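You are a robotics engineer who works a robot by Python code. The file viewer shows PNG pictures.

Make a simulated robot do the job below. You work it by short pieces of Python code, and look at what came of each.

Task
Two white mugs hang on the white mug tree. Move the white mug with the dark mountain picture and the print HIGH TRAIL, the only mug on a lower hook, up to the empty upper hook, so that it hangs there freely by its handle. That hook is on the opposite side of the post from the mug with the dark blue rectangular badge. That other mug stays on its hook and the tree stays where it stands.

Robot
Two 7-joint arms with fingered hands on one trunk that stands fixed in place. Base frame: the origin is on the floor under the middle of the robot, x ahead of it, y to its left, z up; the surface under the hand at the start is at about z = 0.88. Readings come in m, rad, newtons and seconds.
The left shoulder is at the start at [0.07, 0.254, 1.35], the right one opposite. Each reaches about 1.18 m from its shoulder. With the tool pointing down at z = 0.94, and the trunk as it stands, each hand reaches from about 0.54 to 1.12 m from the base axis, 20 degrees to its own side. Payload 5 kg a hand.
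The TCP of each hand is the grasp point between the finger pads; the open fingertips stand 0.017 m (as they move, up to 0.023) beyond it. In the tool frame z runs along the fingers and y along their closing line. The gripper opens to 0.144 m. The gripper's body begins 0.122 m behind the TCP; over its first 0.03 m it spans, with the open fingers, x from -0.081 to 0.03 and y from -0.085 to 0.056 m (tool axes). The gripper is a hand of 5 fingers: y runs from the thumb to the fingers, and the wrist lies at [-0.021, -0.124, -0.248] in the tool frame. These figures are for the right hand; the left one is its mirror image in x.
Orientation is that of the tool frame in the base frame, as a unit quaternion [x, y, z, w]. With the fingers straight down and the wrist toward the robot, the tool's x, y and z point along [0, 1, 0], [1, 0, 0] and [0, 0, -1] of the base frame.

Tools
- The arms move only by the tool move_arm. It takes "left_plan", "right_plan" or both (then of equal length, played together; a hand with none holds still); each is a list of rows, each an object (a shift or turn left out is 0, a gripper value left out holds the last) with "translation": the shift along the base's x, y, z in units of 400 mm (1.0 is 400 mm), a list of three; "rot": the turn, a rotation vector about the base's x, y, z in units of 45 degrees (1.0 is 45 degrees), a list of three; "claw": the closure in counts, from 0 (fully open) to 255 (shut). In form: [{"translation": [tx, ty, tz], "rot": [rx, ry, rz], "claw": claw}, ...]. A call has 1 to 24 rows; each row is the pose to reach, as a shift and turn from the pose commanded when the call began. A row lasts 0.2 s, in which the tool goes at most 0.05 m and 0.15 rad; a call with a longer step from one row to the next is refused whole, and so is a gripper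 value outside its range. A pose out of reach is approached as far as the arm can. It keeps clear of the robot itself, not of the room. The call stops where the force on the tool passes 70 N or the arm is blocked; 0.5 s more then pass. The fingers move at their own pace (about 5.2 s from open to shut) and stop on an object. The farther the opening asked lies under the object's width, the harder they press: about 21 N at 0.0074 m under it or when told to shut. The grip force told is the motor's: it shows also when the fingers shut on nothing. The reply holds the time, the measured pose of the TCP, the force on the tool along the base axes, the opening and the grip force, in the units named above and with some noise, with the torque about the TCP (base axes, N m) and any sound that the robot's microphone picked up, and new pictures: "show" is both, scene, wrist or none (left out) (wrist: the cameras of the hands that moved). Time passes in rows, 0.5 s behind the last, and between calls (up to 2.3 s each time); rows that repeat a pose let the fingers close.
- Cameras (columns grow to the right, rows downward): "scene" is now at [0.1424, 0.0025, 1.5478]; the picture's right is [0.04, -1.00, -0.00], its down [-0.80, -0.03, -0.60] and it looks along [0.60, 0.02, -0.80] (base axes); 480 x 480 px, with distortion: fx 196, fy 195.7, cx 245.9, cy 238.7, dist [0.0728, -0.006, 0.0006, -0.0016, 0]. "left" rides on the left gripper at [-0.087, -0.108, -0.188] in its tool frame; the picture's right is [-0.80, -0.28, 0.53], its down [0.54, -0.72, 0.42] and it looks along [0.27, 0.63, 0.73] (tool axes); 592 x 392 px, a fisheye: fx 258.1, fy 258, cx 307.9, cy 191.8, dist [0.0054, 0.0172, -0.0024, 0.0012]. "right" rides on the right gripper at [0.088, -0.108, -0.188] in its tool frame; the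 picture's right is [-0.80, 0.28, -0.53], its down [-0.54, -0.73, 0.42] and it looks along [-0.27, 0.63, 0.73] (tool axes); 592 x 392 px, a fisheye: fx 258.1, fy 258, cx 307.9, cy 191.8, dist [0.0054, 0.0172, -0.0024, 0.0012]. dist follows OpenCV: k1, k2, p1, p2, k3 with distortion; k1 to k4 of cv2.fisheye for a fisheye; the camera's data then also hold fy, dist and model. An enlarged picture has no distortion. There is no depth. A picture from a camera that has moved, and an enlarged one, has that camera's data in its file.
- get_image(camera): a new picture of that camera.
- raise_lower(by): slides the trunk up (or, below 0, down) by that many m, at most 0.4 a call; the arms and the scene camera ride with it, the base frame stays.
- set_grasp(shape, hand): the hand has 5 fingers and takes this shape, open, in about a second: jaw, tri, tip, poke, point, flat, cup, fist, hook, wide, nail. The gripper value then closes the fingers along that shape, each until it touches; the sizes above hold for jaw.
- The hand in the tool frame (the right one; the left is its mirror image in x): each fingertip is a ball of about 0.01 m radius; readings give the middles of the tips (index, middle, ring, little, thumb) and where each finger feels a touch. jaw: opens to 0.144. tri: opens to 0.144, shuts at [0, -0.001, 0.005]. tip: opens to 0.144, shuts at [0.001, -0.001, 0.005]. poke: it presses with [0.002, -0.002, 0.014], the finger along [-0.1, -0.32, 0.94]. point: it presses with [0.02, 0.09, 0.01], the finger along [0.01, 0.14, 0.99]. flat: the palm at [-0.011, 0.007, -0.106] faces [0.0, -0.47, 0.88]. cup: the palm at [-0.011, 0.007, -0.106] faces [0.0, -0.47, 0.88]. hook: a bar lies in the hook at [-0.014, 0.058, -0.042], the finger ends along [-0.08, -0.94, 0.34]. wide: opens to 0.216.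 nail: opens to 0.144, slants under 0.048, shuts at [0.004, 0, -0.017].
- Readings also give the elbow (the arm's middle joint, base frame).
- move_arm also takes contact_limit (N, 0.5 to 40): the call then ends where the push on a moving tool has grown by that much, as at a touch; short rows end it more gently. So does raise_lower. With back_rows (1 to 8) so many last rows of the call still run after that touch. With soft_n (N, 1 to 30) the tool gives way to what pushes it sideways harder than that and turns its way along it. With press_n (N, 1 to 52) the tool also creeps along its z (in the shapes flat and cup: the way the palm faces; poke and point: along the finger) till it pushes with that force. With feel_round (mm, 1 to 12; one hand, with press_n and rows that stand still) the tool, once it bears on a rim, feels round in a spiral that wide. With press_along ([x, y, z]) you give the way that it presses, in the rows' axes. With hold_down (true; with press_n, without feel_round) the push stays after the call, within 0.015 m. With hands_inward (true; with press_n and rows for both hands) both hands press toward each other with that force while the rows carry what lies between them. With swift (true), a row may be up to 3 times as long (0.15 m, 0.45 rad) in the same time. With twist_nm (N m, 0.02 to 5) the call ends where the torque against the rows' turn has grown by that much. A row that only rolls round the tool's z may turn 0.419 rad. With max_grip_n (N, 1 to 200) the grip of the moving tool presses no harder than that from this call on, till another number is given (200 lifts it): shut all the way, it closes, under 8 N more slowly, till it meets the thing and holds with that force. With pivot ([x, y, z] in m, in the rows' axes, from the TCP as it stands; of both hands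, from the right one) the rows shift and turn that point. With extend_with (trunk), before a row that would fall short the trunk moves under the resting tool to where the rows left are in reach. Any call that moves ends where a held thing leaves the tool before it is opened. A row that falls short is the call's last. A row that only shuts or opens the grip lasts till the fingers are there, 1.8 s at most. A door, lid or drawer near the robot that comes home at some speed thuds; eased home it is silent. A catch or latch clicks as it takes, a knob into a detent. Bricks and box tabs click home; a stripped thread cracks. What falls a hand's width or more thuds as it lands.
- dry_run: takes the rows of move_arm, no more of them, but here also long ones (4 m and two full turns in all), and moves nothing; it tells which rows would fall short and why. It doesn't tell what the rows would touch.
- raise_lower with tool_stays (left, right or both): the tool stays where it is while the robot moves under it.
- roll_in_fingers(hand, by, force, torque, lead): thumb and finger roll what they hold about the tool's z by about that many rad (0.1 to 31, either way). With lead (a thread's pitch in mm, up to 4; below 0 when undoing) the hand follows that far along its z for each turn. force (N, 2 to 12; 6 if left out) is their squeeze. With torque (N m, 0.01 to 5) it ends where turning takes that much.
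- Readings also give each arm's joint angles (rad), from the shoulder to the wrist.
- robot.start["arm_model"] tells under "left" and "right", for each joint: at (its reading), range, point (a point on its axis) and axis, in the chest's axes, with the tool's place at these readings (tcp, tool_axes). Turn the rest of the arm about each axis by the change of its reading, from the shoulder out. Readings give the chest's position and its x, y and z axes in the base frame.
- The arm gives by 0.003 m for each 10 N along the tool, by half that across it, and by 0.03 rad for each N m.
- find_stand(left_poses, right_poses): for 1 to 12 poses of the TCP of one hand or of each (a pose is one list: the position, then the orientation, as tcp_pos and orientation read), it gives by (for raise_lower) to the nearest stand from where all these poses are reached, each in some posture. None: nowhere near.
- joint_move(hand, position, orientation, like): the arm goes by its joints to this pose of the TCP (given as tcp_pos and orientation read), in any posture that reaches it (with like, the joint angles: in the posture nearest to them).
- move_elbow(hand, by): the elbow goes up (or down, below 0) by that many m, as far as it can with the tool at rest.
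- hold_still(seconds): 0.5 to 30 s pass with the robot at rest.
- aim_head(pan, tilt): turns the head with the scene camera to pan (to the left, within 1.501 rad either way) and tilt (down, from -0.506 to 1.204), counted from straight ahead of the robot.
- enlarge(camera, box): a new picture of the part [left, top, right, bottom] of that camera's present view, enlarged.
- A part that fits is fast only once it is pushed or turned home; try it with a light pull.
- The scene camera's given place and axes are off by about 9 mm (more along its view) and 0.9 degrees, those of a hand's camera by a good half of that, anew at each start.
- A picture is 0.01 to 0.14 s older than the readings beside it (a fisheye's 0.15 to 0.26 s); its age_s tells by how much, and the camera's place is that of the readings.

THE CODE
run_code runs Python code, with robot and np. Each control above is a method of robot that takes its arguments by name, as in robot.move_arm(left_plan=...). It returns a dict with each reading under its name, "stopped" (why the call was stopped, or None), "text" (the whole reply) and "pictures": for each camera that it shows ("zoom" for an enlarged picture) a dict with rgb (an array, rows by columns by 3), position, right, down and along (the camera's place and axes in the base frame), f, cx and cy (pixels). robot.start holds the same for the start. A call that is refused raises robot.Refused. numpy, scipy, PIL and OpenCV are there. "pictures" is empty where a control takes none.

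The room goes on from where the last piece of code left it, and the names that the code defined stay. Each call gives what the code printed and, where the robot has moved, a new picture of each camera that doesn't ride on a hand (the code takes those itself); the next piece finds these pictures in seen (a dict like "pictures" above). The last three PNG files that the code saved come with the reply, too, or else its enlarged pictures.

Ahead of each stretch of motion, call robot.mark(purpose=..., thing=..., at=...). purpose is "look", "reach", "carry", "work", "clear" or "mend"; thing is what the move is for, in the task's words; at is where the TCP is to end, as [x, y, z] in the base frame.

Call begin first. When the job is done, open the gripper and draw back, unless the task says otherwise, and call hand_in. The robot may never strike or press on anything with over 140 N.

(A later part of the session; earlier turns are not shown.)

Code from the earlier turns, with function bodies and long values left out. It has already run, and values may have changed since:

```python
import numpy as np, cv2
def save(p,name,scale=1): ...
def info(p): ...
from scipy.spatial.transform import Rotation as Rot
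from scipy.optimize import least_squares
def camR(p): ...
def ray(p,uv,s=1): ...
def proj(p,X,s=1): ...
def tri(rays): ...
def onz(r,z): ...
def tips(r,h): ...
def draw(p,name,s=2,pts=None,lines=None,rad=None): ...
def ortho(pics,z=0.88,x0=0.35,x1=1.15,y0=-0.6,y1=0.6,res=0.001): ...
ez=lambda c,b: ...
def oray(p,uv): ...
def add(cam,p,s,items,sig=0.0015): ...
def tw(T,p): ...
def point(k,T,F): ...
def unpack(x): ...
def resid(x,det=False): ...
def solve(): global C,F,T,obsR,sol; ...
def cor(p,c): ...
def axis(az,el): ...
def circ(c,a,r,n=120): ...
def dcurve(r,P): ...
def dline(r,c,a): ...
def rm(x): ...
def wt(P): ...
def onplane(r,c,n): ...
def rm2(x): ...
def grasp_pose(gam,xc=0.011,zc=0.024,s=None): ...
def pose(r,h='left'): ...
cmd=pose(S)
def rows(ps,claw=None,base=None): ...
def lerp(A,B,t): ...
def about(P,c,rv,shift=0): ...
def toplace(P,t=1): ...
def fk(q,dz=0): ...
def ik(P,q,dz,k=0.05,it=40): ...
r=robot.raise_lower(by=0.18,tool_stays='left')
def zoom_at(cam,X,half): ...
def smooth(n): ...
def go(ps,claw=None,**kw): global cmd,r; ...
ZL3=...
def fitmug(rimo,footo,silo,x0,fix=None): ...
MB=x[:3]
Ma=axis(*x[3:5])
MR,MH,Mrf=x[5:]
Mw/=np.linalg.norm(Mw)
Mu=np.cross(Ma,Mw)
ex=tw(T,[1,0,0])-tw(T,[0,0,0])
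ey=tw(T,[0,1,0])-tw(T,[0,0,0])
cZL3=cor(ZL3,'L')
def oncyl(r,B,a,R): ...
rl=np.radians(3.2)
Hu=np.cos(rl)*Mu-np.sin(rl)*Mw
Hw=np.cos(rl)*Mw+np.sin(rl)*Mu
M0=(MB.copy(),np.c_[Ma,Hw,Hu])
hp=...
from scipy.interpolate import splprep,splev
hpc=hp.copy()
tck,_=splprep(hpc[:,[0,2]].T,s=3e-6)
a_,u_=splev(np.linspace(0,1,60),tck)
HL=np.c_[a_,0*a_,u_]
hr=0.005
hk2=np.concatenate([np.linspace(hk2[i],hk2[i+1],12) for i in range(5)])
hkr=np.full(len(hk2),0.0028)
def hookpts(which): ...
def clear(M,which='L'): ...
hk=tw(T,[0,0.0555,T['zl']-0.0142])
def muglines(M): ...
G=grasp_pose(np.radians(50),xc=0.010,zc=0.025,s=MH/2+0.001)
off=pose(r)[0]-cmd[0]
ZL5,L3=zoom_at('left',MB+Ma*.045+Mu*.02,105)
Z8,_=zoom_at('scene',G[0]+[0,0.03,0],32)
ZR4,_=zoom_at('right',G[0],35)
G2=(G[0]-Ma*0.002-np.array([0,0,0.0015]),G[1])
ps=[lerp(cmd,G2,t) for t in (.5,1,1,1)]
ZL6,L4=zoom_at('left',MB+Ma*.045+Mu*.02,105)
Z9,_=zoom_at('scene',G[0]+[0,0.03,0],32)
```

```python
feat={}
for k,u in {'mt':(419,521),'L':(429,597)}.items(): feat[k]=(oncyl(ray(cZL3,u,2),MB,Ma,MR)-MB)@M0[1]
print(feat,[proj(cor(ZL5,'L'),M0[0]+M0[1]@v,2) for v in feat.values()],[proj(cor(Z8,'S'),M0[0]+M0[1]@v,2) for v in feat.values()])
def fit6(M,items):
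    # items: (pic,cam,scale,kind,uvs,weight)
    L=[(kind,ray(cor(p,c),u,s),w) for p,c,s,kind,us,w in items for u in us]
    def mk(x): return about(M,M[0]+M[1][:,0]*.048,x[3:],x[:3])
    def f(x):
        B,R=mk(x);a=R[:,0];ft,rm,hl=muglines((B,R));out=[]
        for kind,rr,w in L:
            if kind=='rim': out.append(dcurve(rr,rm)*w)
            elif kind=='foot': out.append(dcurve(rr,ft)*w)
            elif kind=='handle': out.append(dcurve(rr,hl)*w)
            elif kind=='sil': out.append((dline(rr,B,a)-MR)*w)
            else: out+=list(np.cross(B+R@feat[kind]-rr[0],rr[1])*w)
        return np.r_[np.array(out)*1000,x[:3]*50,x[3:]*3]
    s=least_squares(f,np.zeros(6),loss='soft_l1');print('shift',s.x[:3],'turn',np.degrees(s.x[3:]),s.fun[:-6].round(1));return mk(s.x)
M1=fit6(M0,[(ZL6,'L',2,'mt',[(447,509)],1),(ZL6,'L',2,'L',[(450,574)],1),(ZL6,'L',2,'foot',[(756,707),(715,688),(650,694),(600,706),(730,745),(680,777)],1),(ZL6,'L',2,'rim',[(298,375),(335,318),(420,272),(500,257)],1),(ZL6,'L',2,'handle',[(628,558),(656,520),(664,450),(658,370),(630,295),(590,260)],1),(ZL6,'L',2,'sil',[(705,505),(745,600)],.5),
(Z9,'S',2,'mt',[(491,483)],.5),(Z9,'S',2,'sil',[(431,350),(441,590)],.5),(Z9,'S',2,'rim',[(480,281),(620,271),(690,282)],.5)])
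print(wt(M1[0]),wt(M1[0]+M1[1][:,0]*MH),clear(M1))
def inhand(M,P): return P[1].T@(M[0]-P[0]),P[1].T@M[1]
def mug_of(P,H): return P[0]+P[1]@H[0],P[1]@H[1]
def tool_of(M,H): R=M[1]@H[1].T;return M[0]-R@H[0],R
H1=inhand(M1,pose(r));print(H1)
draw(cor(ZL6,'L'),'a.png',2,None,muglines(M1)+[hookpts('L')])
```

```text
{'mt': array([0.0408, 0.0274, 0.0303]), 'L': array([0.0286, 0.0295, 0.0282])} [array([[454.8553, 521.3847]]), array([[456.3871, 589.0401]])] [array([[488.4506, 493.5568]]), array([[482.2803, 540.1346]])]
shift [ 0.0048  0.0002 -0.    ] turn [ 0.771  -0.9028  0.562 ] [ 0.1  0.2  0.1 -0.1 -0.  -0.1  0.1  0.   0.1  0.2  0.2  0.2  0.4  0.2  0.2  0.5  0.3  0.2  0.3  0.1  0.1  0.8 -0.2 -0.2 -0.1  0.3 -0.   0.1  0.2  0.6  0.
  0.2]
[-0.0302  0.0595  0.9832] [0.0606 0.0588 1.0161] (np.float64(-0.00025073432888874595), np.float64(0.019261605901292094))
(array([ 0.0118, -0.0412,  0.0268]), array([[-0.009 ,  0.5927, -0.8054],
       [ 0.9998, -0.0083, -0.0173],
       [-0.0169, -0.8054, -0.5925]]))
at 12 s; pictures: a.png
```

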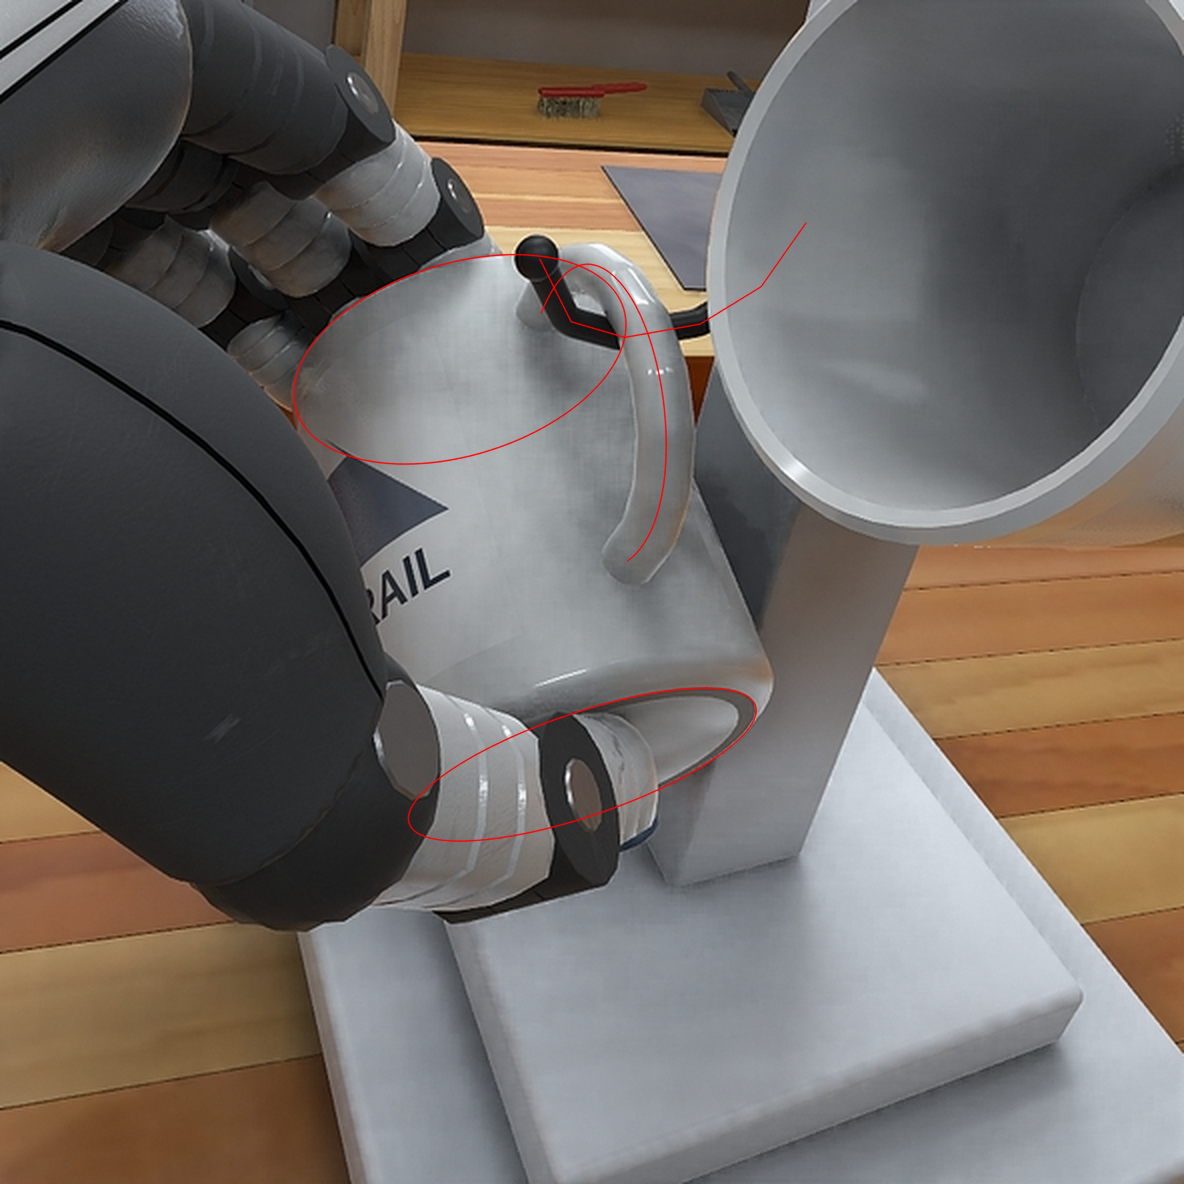

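```python
def mugpath(roll,dy,dz,dx=0.004): return about(M0,hk,ex*np.radians(roll),ey*dy+np.array([0,0,dz])+ex*dx)
way=[(2,0.0005,0.003),(6,0.001,0.007),(10,0.0015,0.010),(15,0.002,0.012),(21,0.005,0.015),(25,0.009,0.0195),(27,0.013,0.0235),(28,0.018,0.0275),(28,0.025,0.031),(28,0.036,0.035)]
for w in way: print(w,np.round(clear(mugpath(*w)),4),tool_of(mugpath(*w),H1)[0])
ps=[tool_of(mugpath(*w),H1) for w in way]
print(robot.dry_run(left_plan=rows(ps))['text'])
robot.mark(purpose='carry',thing='white HIGH TRAIL mug',at=[float(v) for v in ps[-1][0]])
r5=go(ps[:4],claw=140,contact_limit=8)
M2=mug_of(pose(r),H1)
ZL7,L5=zoom_at('left',M2[0]+M2[1]@[.045,0,.02],105);draw(cor(ZL7,'L'),'a.png',2,None,muglines(M2)+[hookpts('L')])
Z10,_=zoom_at('scene',G[0]+[0,0.03,0],32);draw(cor(Z10,'S'),'b.png',2,None,muglines(M2)+[hookpts('L')])
```

```text
(2, 0.0005, 0.003) [0.0022 0.0164] [0.5596 0.0515 1.0251]
(6, 0.001, 0.007) [0.0058 0.0131] [0.5592 0.0549 1.0305]
(10, 0.0015, 0.01) [0.0078 0.0109] [0.5588 0.0581 1.0351]
(15, 0.002, 0.012) [0.0088 0.0095] [0.5584 0.0618 1.0393]
(21, 0.005, 0.015) [0.0075 0.0078] [0.5576 0.0684 1.0454]
(25, 0.009, 0.0195) [0.0065 0.0065] [0.5569 0.0746 1.0521]
(27, 0.013, 0.0235) [0.0071 0.0068] [0.5563 0.0797 1.0573]
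(28, 0.018, 0.0275) [0.0092 0.0085] [0.5557 0.0851 1.0619]
(28, 0.025, 0.031) [0.0129 0.0119] [0.5549 0.0921 1.0654]
(28, 0.036, 0.035) [0.0207 0.0178] [0.5536 0.103  1.0694]
every row is in reach
left fingertips at the last pose, as now bent (base frame): [[0.604, 0.09, 1.084], [0.601, 0.112, 1.075], [0.616, 0.135, 1.073], [0.608, 0.162, 1.079], [0.504, 0.104, 1.054]]
time: 14.0
left_tcp_pos: [0.5567, 0.0621, 1.0408]
left_orientation: [0.697, 0.64, -0.105, 0.306]
left_wrist_force: [0.2, 1.1, -2.6]
left_wrist_torque: [-0.01, 0.0, 0.03]
left_finger_gap: 0.0808
left_grip_force: 21.1
left_shape: jaw
left_fingertips: [[-0.0079, 0.0535, 0.006], [0.0152, 0.0468, 0.0036], [0.0392, 0.0585, -0.0004], [0.0609, 0.0518, -0.0173], [0.0006, -0.0515, 0.0043]]
left_touch: [[-0.0105, 0.0511, -0.0056], -, [0.0393, 0.0507, 0.0003], -, [-0.0006, -0.044, 0.0039]]
left_joint angles: [-0.276, 0.229, -0.225, 2.238, 0.387, -0.827, 0.408]
left_elbow: [-0.0198, 0.3492, 1.0824]
left joints allow a turn about the tool's z of: [0.698, -0.349]
chest position: [0.0074, -0.0018, 1.5299]
stopped None err [-0.0017  0.0003  0.0015] [ 0.0064  0.0003 -0.0029]
at 14 s; pictures: scene, a.png, b.png
```

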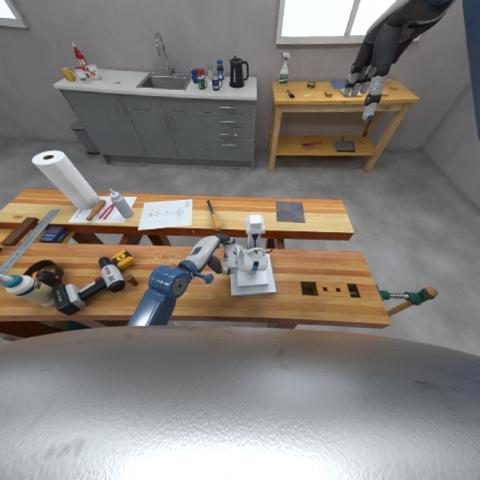

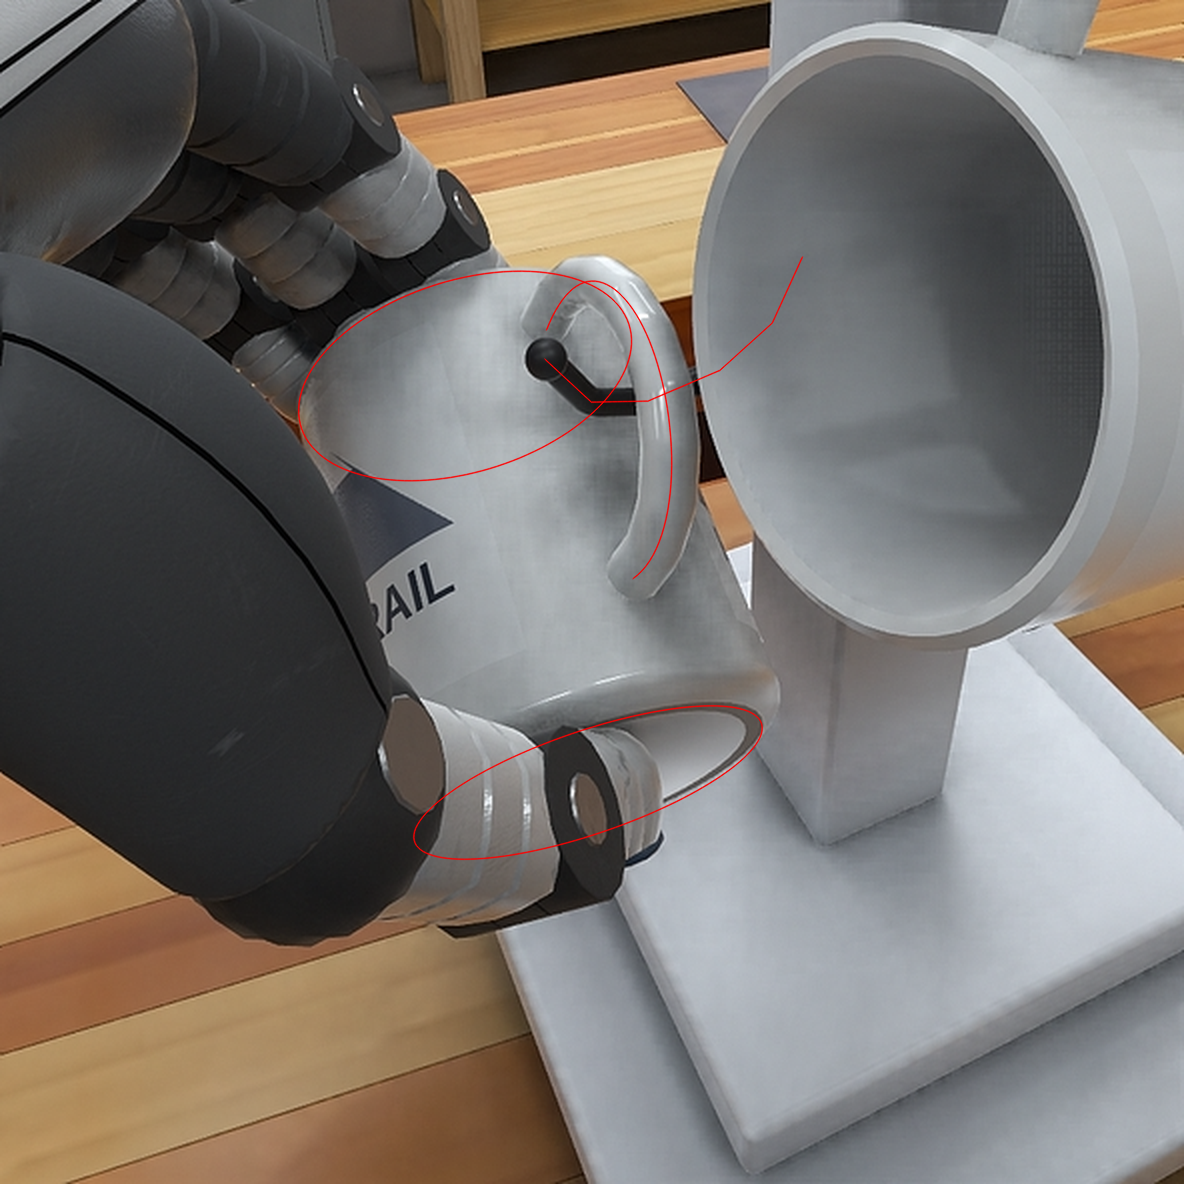

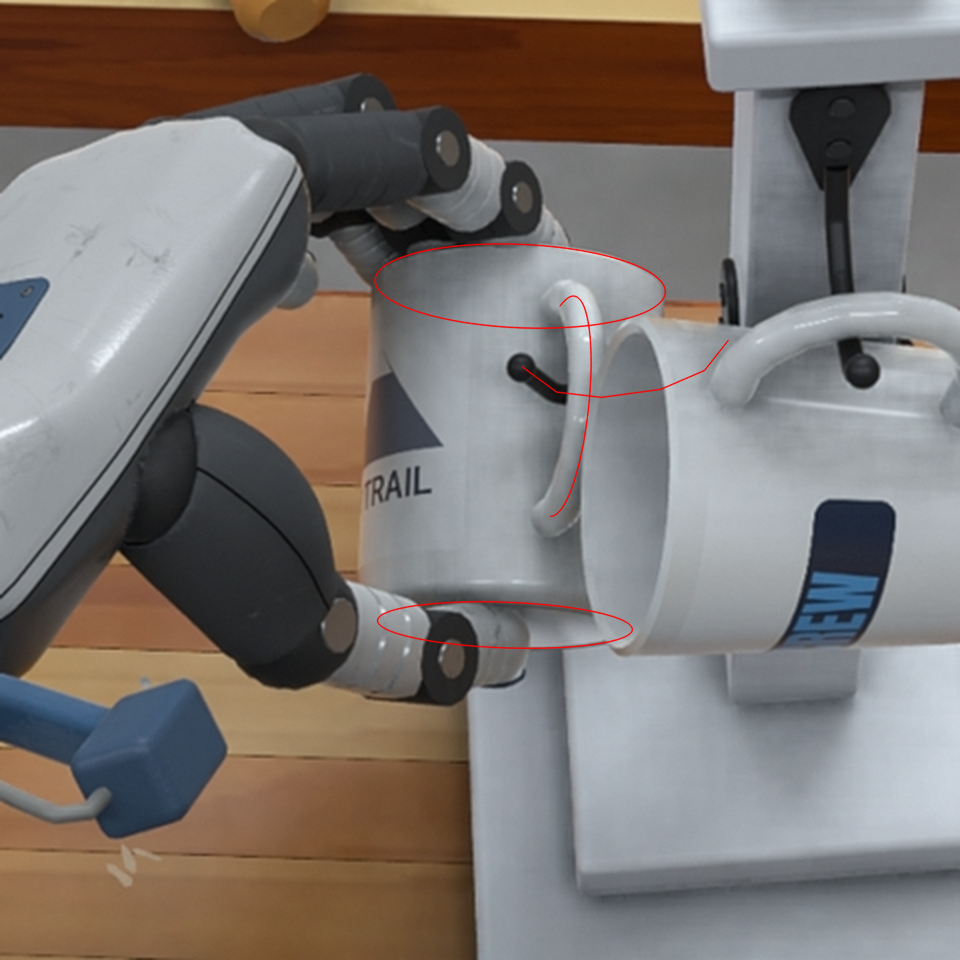

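```python
cmd=(cmd[0]+np.array([-0.001,-0.0005,0.0015]),Rot.from_rotvec([0.005,0.001,0]).as_matrix()@cmd[1])  # steady offset between my record and the readings
r6=go(ps[4:],contact_limit=5)
M2=mug_of(pose(r),H1);print(clear(M2))
ZL8,L5=zoom_at('left',M2[0]+M2[1]@[.045,0,.02],105);draw(cor(ZL8,'L'),'a.png',2,None,muglines(M2)+[hookpts('L')])
Z11,_=zoom_at('scene',G[0]+[0,0.03,0],32);draw(cor(Z11,'S'),'b.png',2,None,muglines(M2)+[hookpts('L')])
```

```text
time: 16.5
left_tcp_pos: [0.554, 0.1041, 1.0699]
left_orientation: [0.725, 0.651, -0.042, 0.223]
left_wrist_force: [0.5, -1.3, -3.3]
left_wrist_torque: [0.03, -0.03, 0.03]
left_finger_gap: 0.0808
left_grip_force: 20.7
left_shape: jaw
left_fingertips: [[-0.0079, 0.0535, 0.006], [0.0152, 0.0468, 0.0036], [0.0392, 0.0585, -0.0004], [0.0609, 0.0518, -0.0173], [0.0006, -0.0515, 0.0043]]
left_touch: [[-0.0111, 0.0512, -0.0063], -, [0.0393, 0.051, 0.0005], -, [0.0, -0.0439, 0.0043]]
left_joint angles: [-0.22, 0.255, -0.22, 2.351, 0.251, -1.08, 0.401]
left_elbow: [0.0058, 0.3615, 1.0801]
left joints allow a turn about the tool's z of: [5.411, -0.524]
chest position: [0.0074, -0.0014, 1.5299]
stopped None err [0.0004 0.0011 0.0005] [-0.0029 -0.0059 -0.0029]
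(np.float64(0.02175207149881557), np.float64(0.01837759290031939))
at 16 s; pictures: scene, a.png, b.png
```

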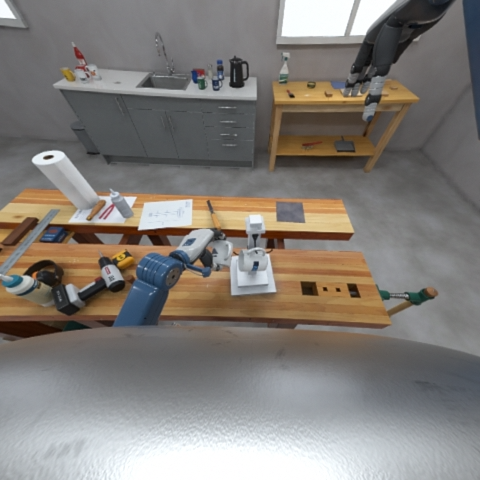

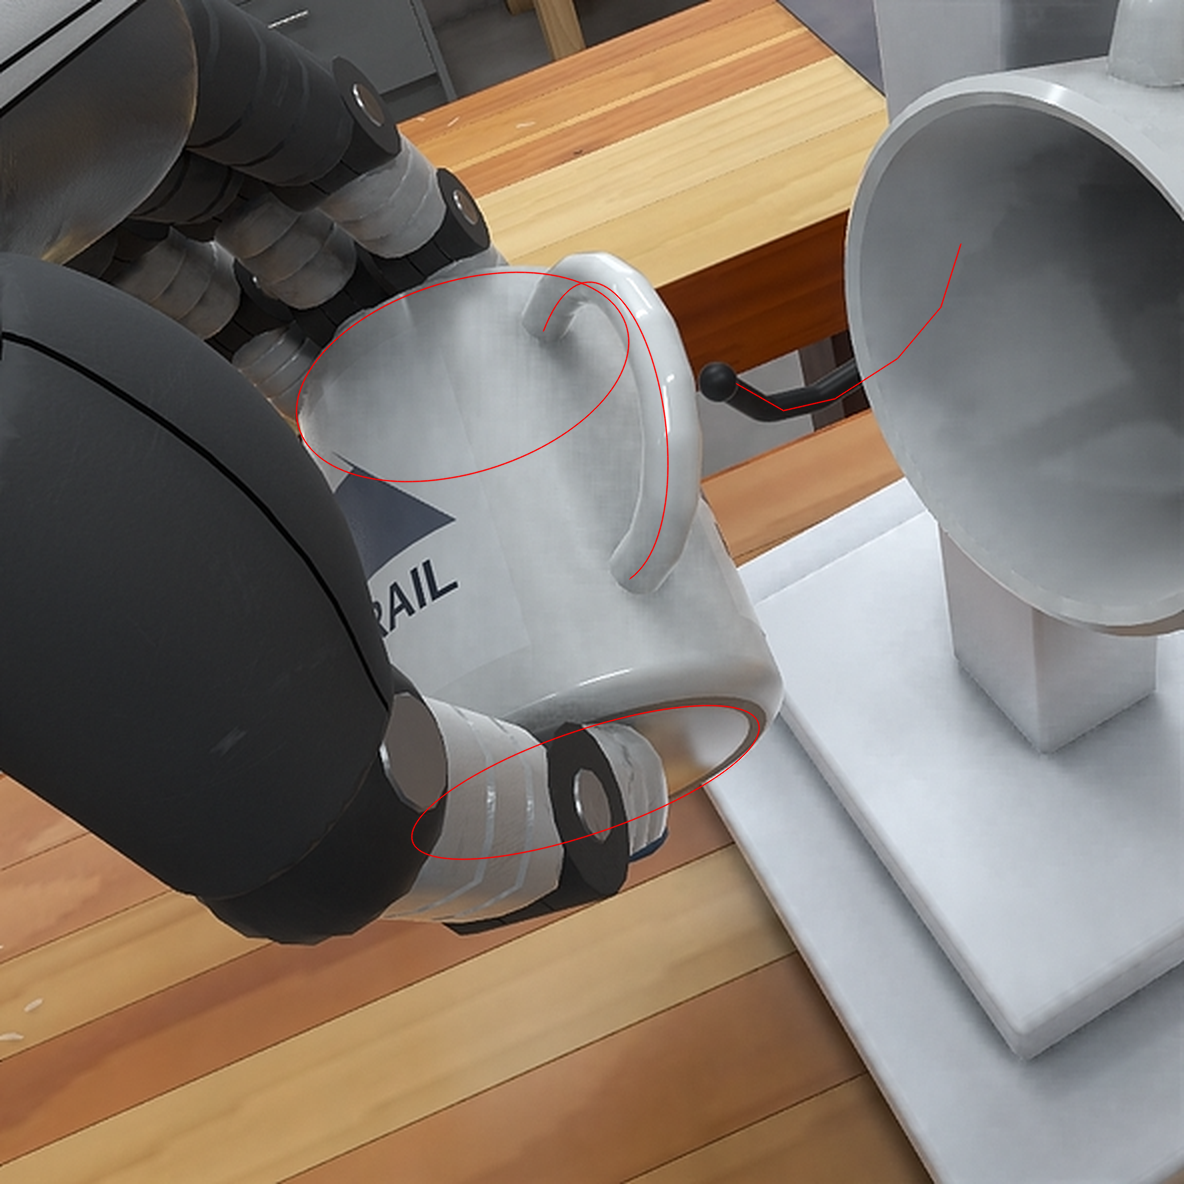

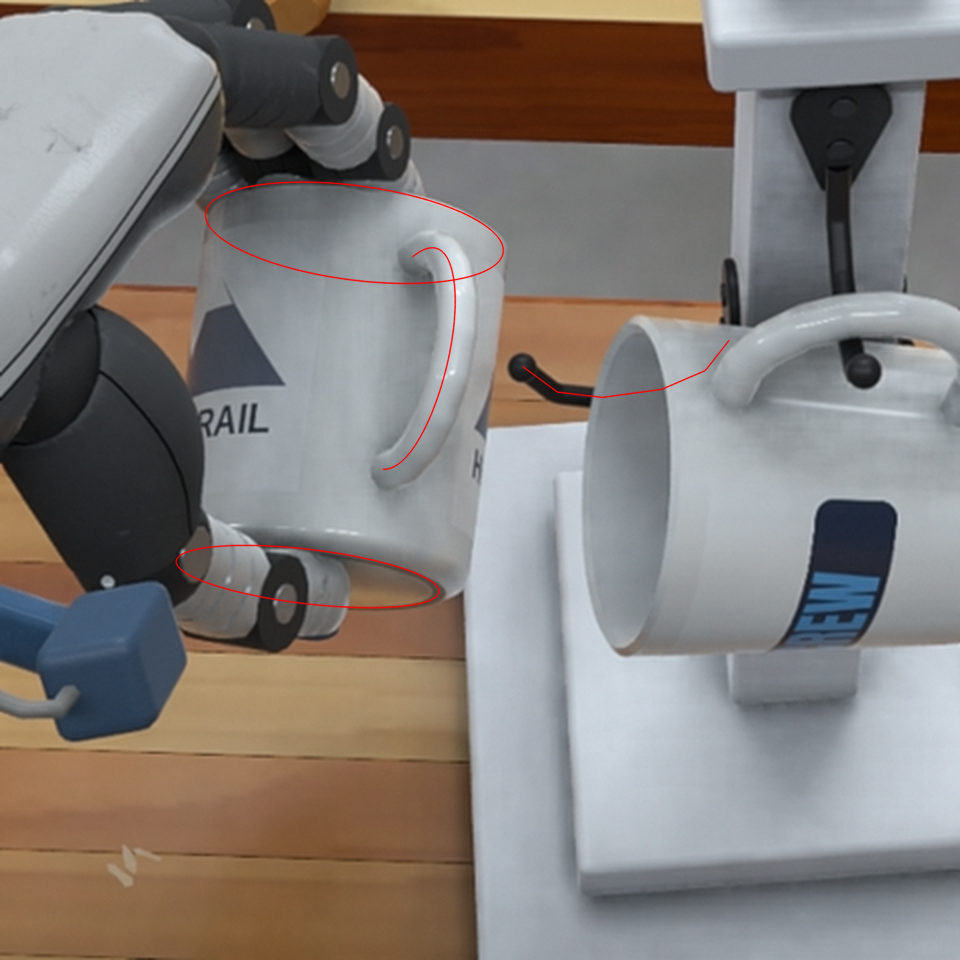

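```python
ts=smooth(20)
Ms=[toplace(mugpath(28,0.036+0.008*t+0.022*np.sin(np.pi*t)**0.8*(t<1),0.035+0.003*t),t) for t in ts]
def clear2(M,which):
    Q=(hookpts(which)-M[0])@M[1]
    dh=(np.linalg.norm(Q[:,None]-HL[None],axis=2).min(1)-hkr-hr).min()
    db=(np.hypot(np.maximum(np.hypot(Q[:,1],Q[:,2])-MR,0),np.maximum(abs(Q[:,0]-MH/2)-MH/2,0))-hkr).min()
    return min(dh,db)
print([round(min(clear2(M,'L'),clear2(M,'F')),3) for M in Ms])
ps=[tool_of(M,H1) for M in Ms]
ins=[tool_of(toplace(mugpath(*w)),H1) for w in way[::-1]]
d=robot.dry_run(left_plan=rows(ps+ins[1::3]+ins[-1:]));print(d['text'])
if 'would fall short' not in d['text']:
    robot.mark(purpose='carry',thing='white HIGH TRAIL mug',at=[float(v) for v in ps[-1][0]])
    r7=go(ps)
    M3=mug_of(pose(r),H1)
    ZL9,L6=zoom_at('left',M3[0]+M3[1]@[.045,-0.01,.04],105);draw(cor(ZL9,'L'),'a.png',2,None,muglines(M3)+[hookpts('F')])
    Z12,_=zoom_at('scene',M3[0]+M3[1]@[.045,0,.04],32);draw(cor(Z12,'S'),'b.png',2,None,muglines(M3)+[hookpts('F')])
    ZR5,_=zoom_at('right',M3[0]+M3[1]@[.045,0,.03],35);draw(cor(ZR5,'R'),'c.png',2,None,muglines(M3)+[hookpts('F')])
```

```text
[np.float64(0.019), np.float64(0.02), np.float64(0.022), np.float64(0.025), np.float64(0.03), np.float64(0.035), np.float64(0.041), np.float64(0.048), np.float64(0.056), np.float64(0.064), np.float64(0.058), np.float64(0.049), np.float64(0.04), np.float64(0.034), np.float64(0.029), np.float64(0.028), np.float64(0.027), np.float64(0.026), np.float64(0.024), np.float64(0.023)]
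every row is in reach
left fingertips at the last pose, as now bent (base frame): [[0.637, -0.066, 1.147], [0.654, -0.062, 1.129], [0.674, -0.077, 1.118], [0.701, -0.069, 1.111], [0.635, 0.034, 1.109]]
time: 21.5
left_tcp_pos: [0.7022, -0.0079, 1.1755]
left_orientation: [0.973, -0.049, -0.188, 0.127]
left_wrist_force: [0.0, 0.4, -4.4]
left_wrist_torque: [0.04, -0.01, 0.01]
left_finger_gap: 0.0798
left_grip_force: 20.8
left_shape: jaw
left_fingertips: [[-0.008, 0.0535, 0.0049], [0.0152, 0.0468, 0.0036], [0.0392, 0.0585, -0.0004], [0.0609, 0.0518, -0.0173], [0.0017, -0.0518, 0.0037]]
left_touch: [[-0.0105, 0.051, -0.008], -, [0.0391, 0.0523, -0.0007], -, [0.0014, -0.0438, 0.0045]]
left_joint angles: [0.853, 0.244, -0.597, 1.272, 1.607, -1.682, -0.815]
left_elbow: [0.4333, 0.3486, 1.2498]
left joints allow a turn about the tool's z of: [1.047, -4.189]
chest position: [0.0099, -0.0009, 1.5304]
stopped None err [ 0.0007 -0.0008  0.0006] [-0.0027  0.0049  0.003 ]
at 22 s; pictures: scene, a.png, b.png, c.png
```

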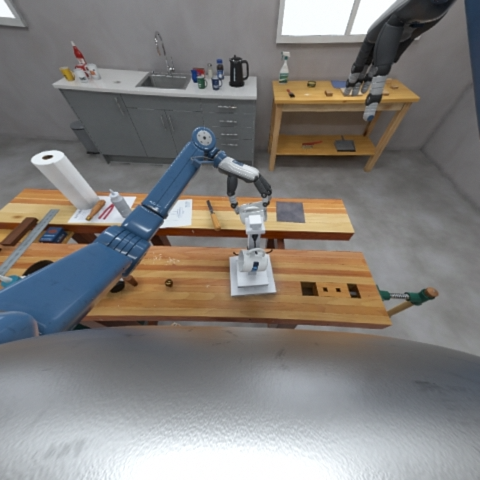

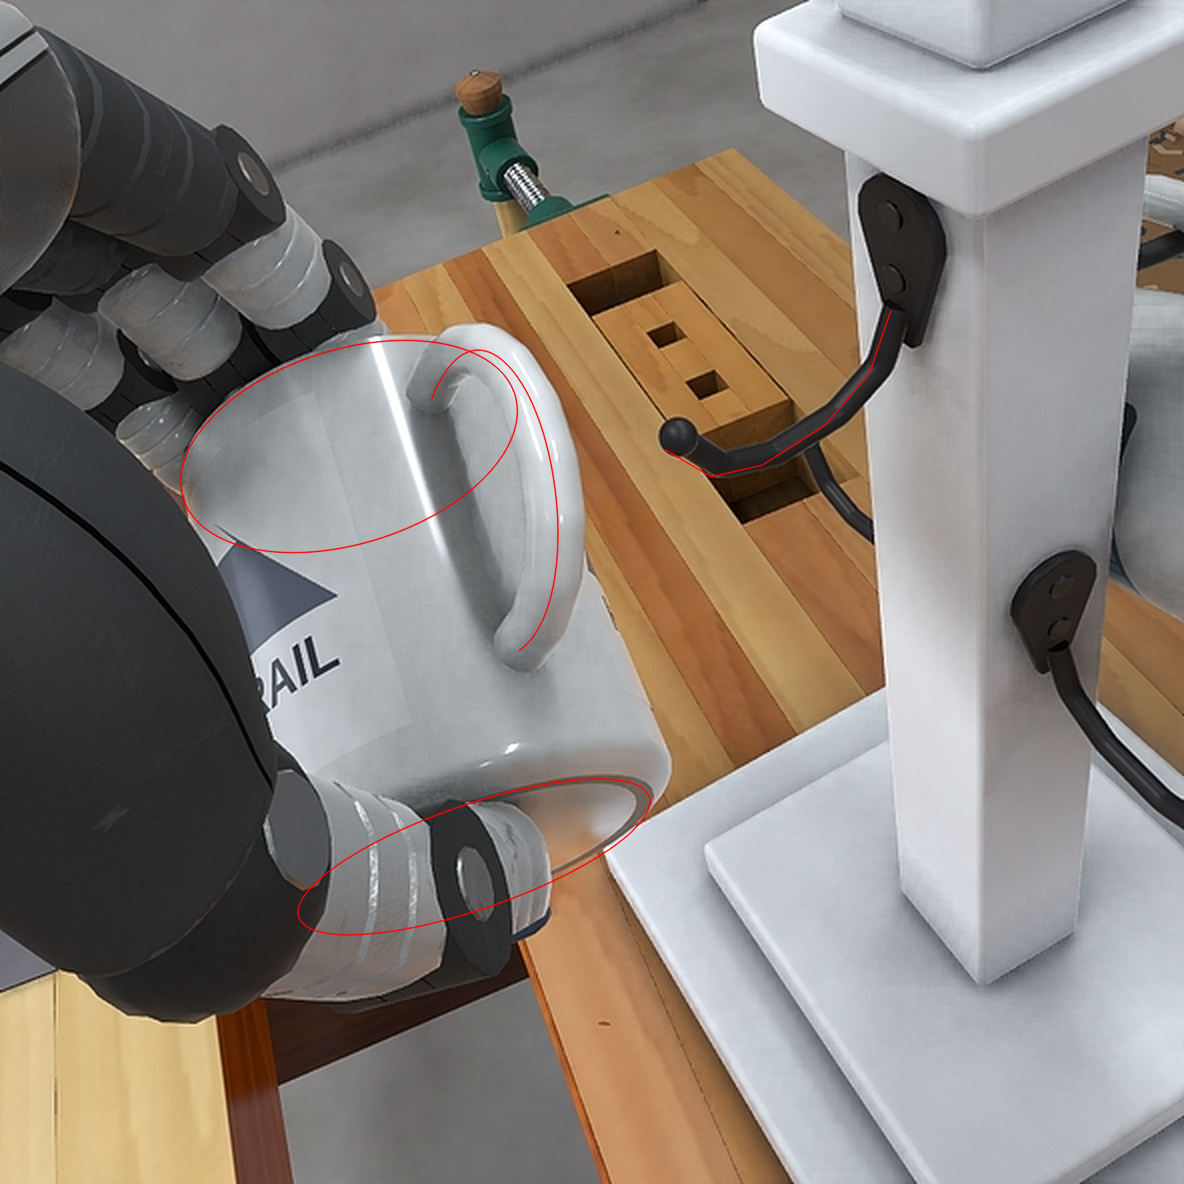

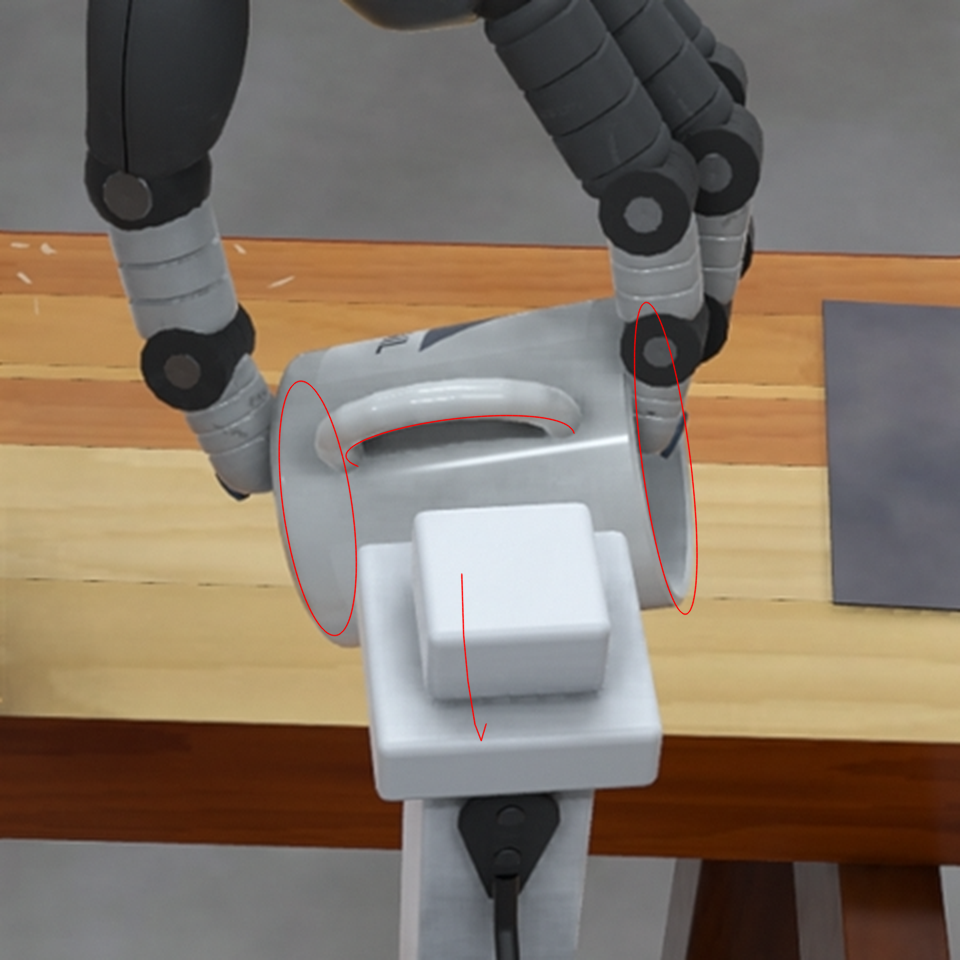

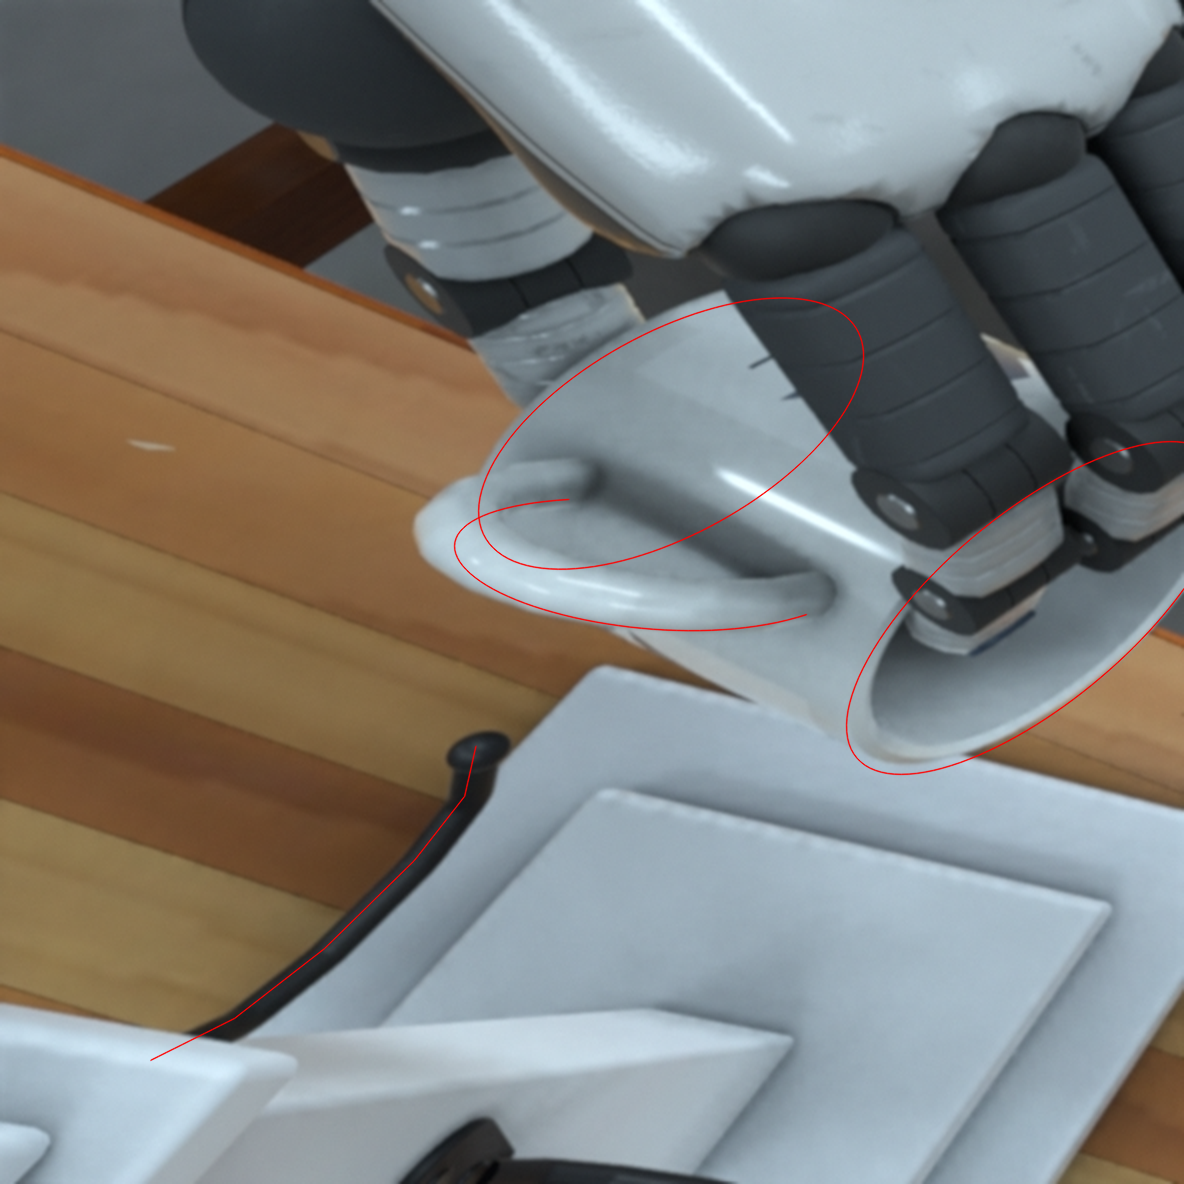

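```python
def reloc(p,c,items,s=2):
    q0=cor(p,c);R0=camR(q0)
    def mk(x):
        q=dict(q0);q['position']=q0['position']+x[:3];q['right'],q['down'],q['along']=(Rot.from_rotvec(x[3:]).as_matrix()@R0).T;return q
    def f(x):
        q=mk(x);return np.r_[np.concatenate([(proj(q,point(k,T,F),s)[0]-u[:2])/u[2] for k,u in items.items()]),x[:3]/.002,x[3:]/.005]
    so=least_squares(f,np.zeros(6),loss='soft_l1');print('reloc',so.x,so.fun.round(1));return mk(so.x)
qL=reloc(ZL9,'L',{'tipF':(678,437,1.5),'pb_FL':(983,988,4),'pb_FR':(900,890,4),'pb_NL':(1078,932,4),'b2t_FR':(702,848,4),'b1t_FR':(602,848,4),'Tv3':(567,285,3),'Tv4':(655,249,3),'Tk1':(618,232,3),'ct_FR':(753,28,6),'cb_FR':(759,104,6),'cb_FL':(972,218,6)})
qR=reloc(ZR5,'R',{'tipF':(478,752,2),'b1t_FL':(600,664,5),'b2t_FL':(602,789,5),'b2t_FR':(1113,905,5),'pb_FR':(795,1040,5)})
qS=reloc(Z12,'S',{'ct_FL':(358,546,2),'ct_FR':(626,531,2),'tt_FL':(414,512,2),'tt_FR':(588,502,2),'ct_NL':(377,752,2),'ct_NR':(663,734,2)})
def HLs(k,da=0,ka=1): return np.c_[0.051+da+(HL0[:,0]-0.051)*ka,HL0[:,1],MR+(HL0[:,2]-MR)*k]
HL0=HL.copy()
def fit7(M,items,shape=True):
    L=[(kind,ray(q,u,2),w) for q,kind,us,w in items for u in us]
    mk=lambda x: about(M,M[0]+M[1][:,0]*.048,x[3:6],x[:3])
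    def f(x):
        B,R=mk(x);a=R[:,0];ft,rm,hl=muglines((B,R))
        if shape: hl=HLs(1+x[6],x[7],1+x[8])@R.T+B
        out=[(dline(rr,B,a)-MR if kind=='sil' else dcurve(rr,{'rim':rm,'foot':ft,'handle':hl}[kind]))*w*1000 for kind,rr,w in L]
        return np.r_[out,x[:3]*50,x[3:6]*3,x[6]*2,x[7]*100,x[8]*2]
    s=least_squares(f,np.zeros(9),loss='soft_l1');print('shift',s.x[:3],'turn',np.degrees(s.x[3:6]),s.x[6:],s.fun[:-9].round(1));return mk(s.x),s.x[6:]
M4,sh=fit7(M3,[(qL,'foot',[(651,795),(610,777),(550,781),(490,796),(625,834),(575,866)],1),(qL,'rim',[(182,470),(215,408),(300,356),(385,335)],1),(qL,'handle',[(520,645),(549,600),(558,530),(551,455),(520,378),(478,343),(440,360),(428,392)],1),(qL,'sil',[(600,590),(645,695)],.5),
(qS,'handle',[(336,445),(360,418),(410,403),(470,396),(530,398),(565,412)],1),(qS,'sil',[(340,345),(480,320),(590,301),(660,607),(350,645)],.7),(qS,'rim',[(692,550),(683,598),(688,480),(640,510),(660,575)],.7),
(qR,'handle',[(575,478),(510,483),(455,520),(520,577),(630,602),(740,602),(810,592)],.7),(qR,'rim',[(856,705),(870,745),(915,761),(1000,738),(1100,672),(880,640)],.7),(qR,'sil',[(670,665),(780,718)],.5)])
HL=HLs(1+sh[0],sh[1],1+sh[2])
print('handle top',HL[:,2].max())
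draw(qL,'a.png',2,None,muglines(M4)+[hookpts('F')]);draw(qS,'b.png',2,None,muglines(M4)+[hookpts('F')]);draw(qR,'c.png',2,None,muglines(M4)+[hookpts('F')])
```

```text
reloc [ 0.0029  0.0012 -0.0007 -0.001  -0.0026  0.0001] [ -0.2  -0.   -0.    0.3   1.1   0.5  -0.5  -0.    0.1  -0.7  -0.3  -0.7   0.5  -0.8   0.4  -0.4 -57.7  43.4  -0.3  -0.8   0.4   0.6   0.5   1.1   1.5   0.6
  -0.4  -0.2  -0.5   0. ]
reloc [ 0.0016 -0.0007 -0.0008  0.0039  0.0018 -0.0001] [ 0.4 -0.1 -0.5  0.2 -0.5 -0.1 -1.2  0.   0.4  0.1  0.8 -0.4 -0.4  0.8  0.4 -0. ]
reloc [ 0.0013 -0.0003 -0.0009  0.0004 -0.0007  0.0002] [ 0.5  0.  -1.3  0.1  0.8 -0.3 -0.7 -0.   2.5 -0.2 -0.7  0.4  0.6 -0.2 -0.5  0.1 -0.1  0. ]
shift [0.0031 0.0017 0.0011] turn [-0.2414  1.8063 -0.3715] [ 0.0779 -0.0007  0.0132] [ 0.1  0.1  0.1  0.1  0.2  0.3  0.6  0.   0.   0.2  0.6  0.4  0.6  0.7  0.1  0.4  0.5  0.3 -0.1 -0.1  0.2  0.2  0.1  0.2  0.1  0.7 -0.6 -0.3 -0.1  0.  -0.7
  0.1  0.5  0.   0.7  0.2  0.2  0.5  0.3  0.1  0.2  0.7  0.5  0.3  0.4  0.   0.2  0.1  0.4  0.4  0.6]
handle top 0.0733942092636356
at 22 s; pictures: a.png, b.png, c.png
```

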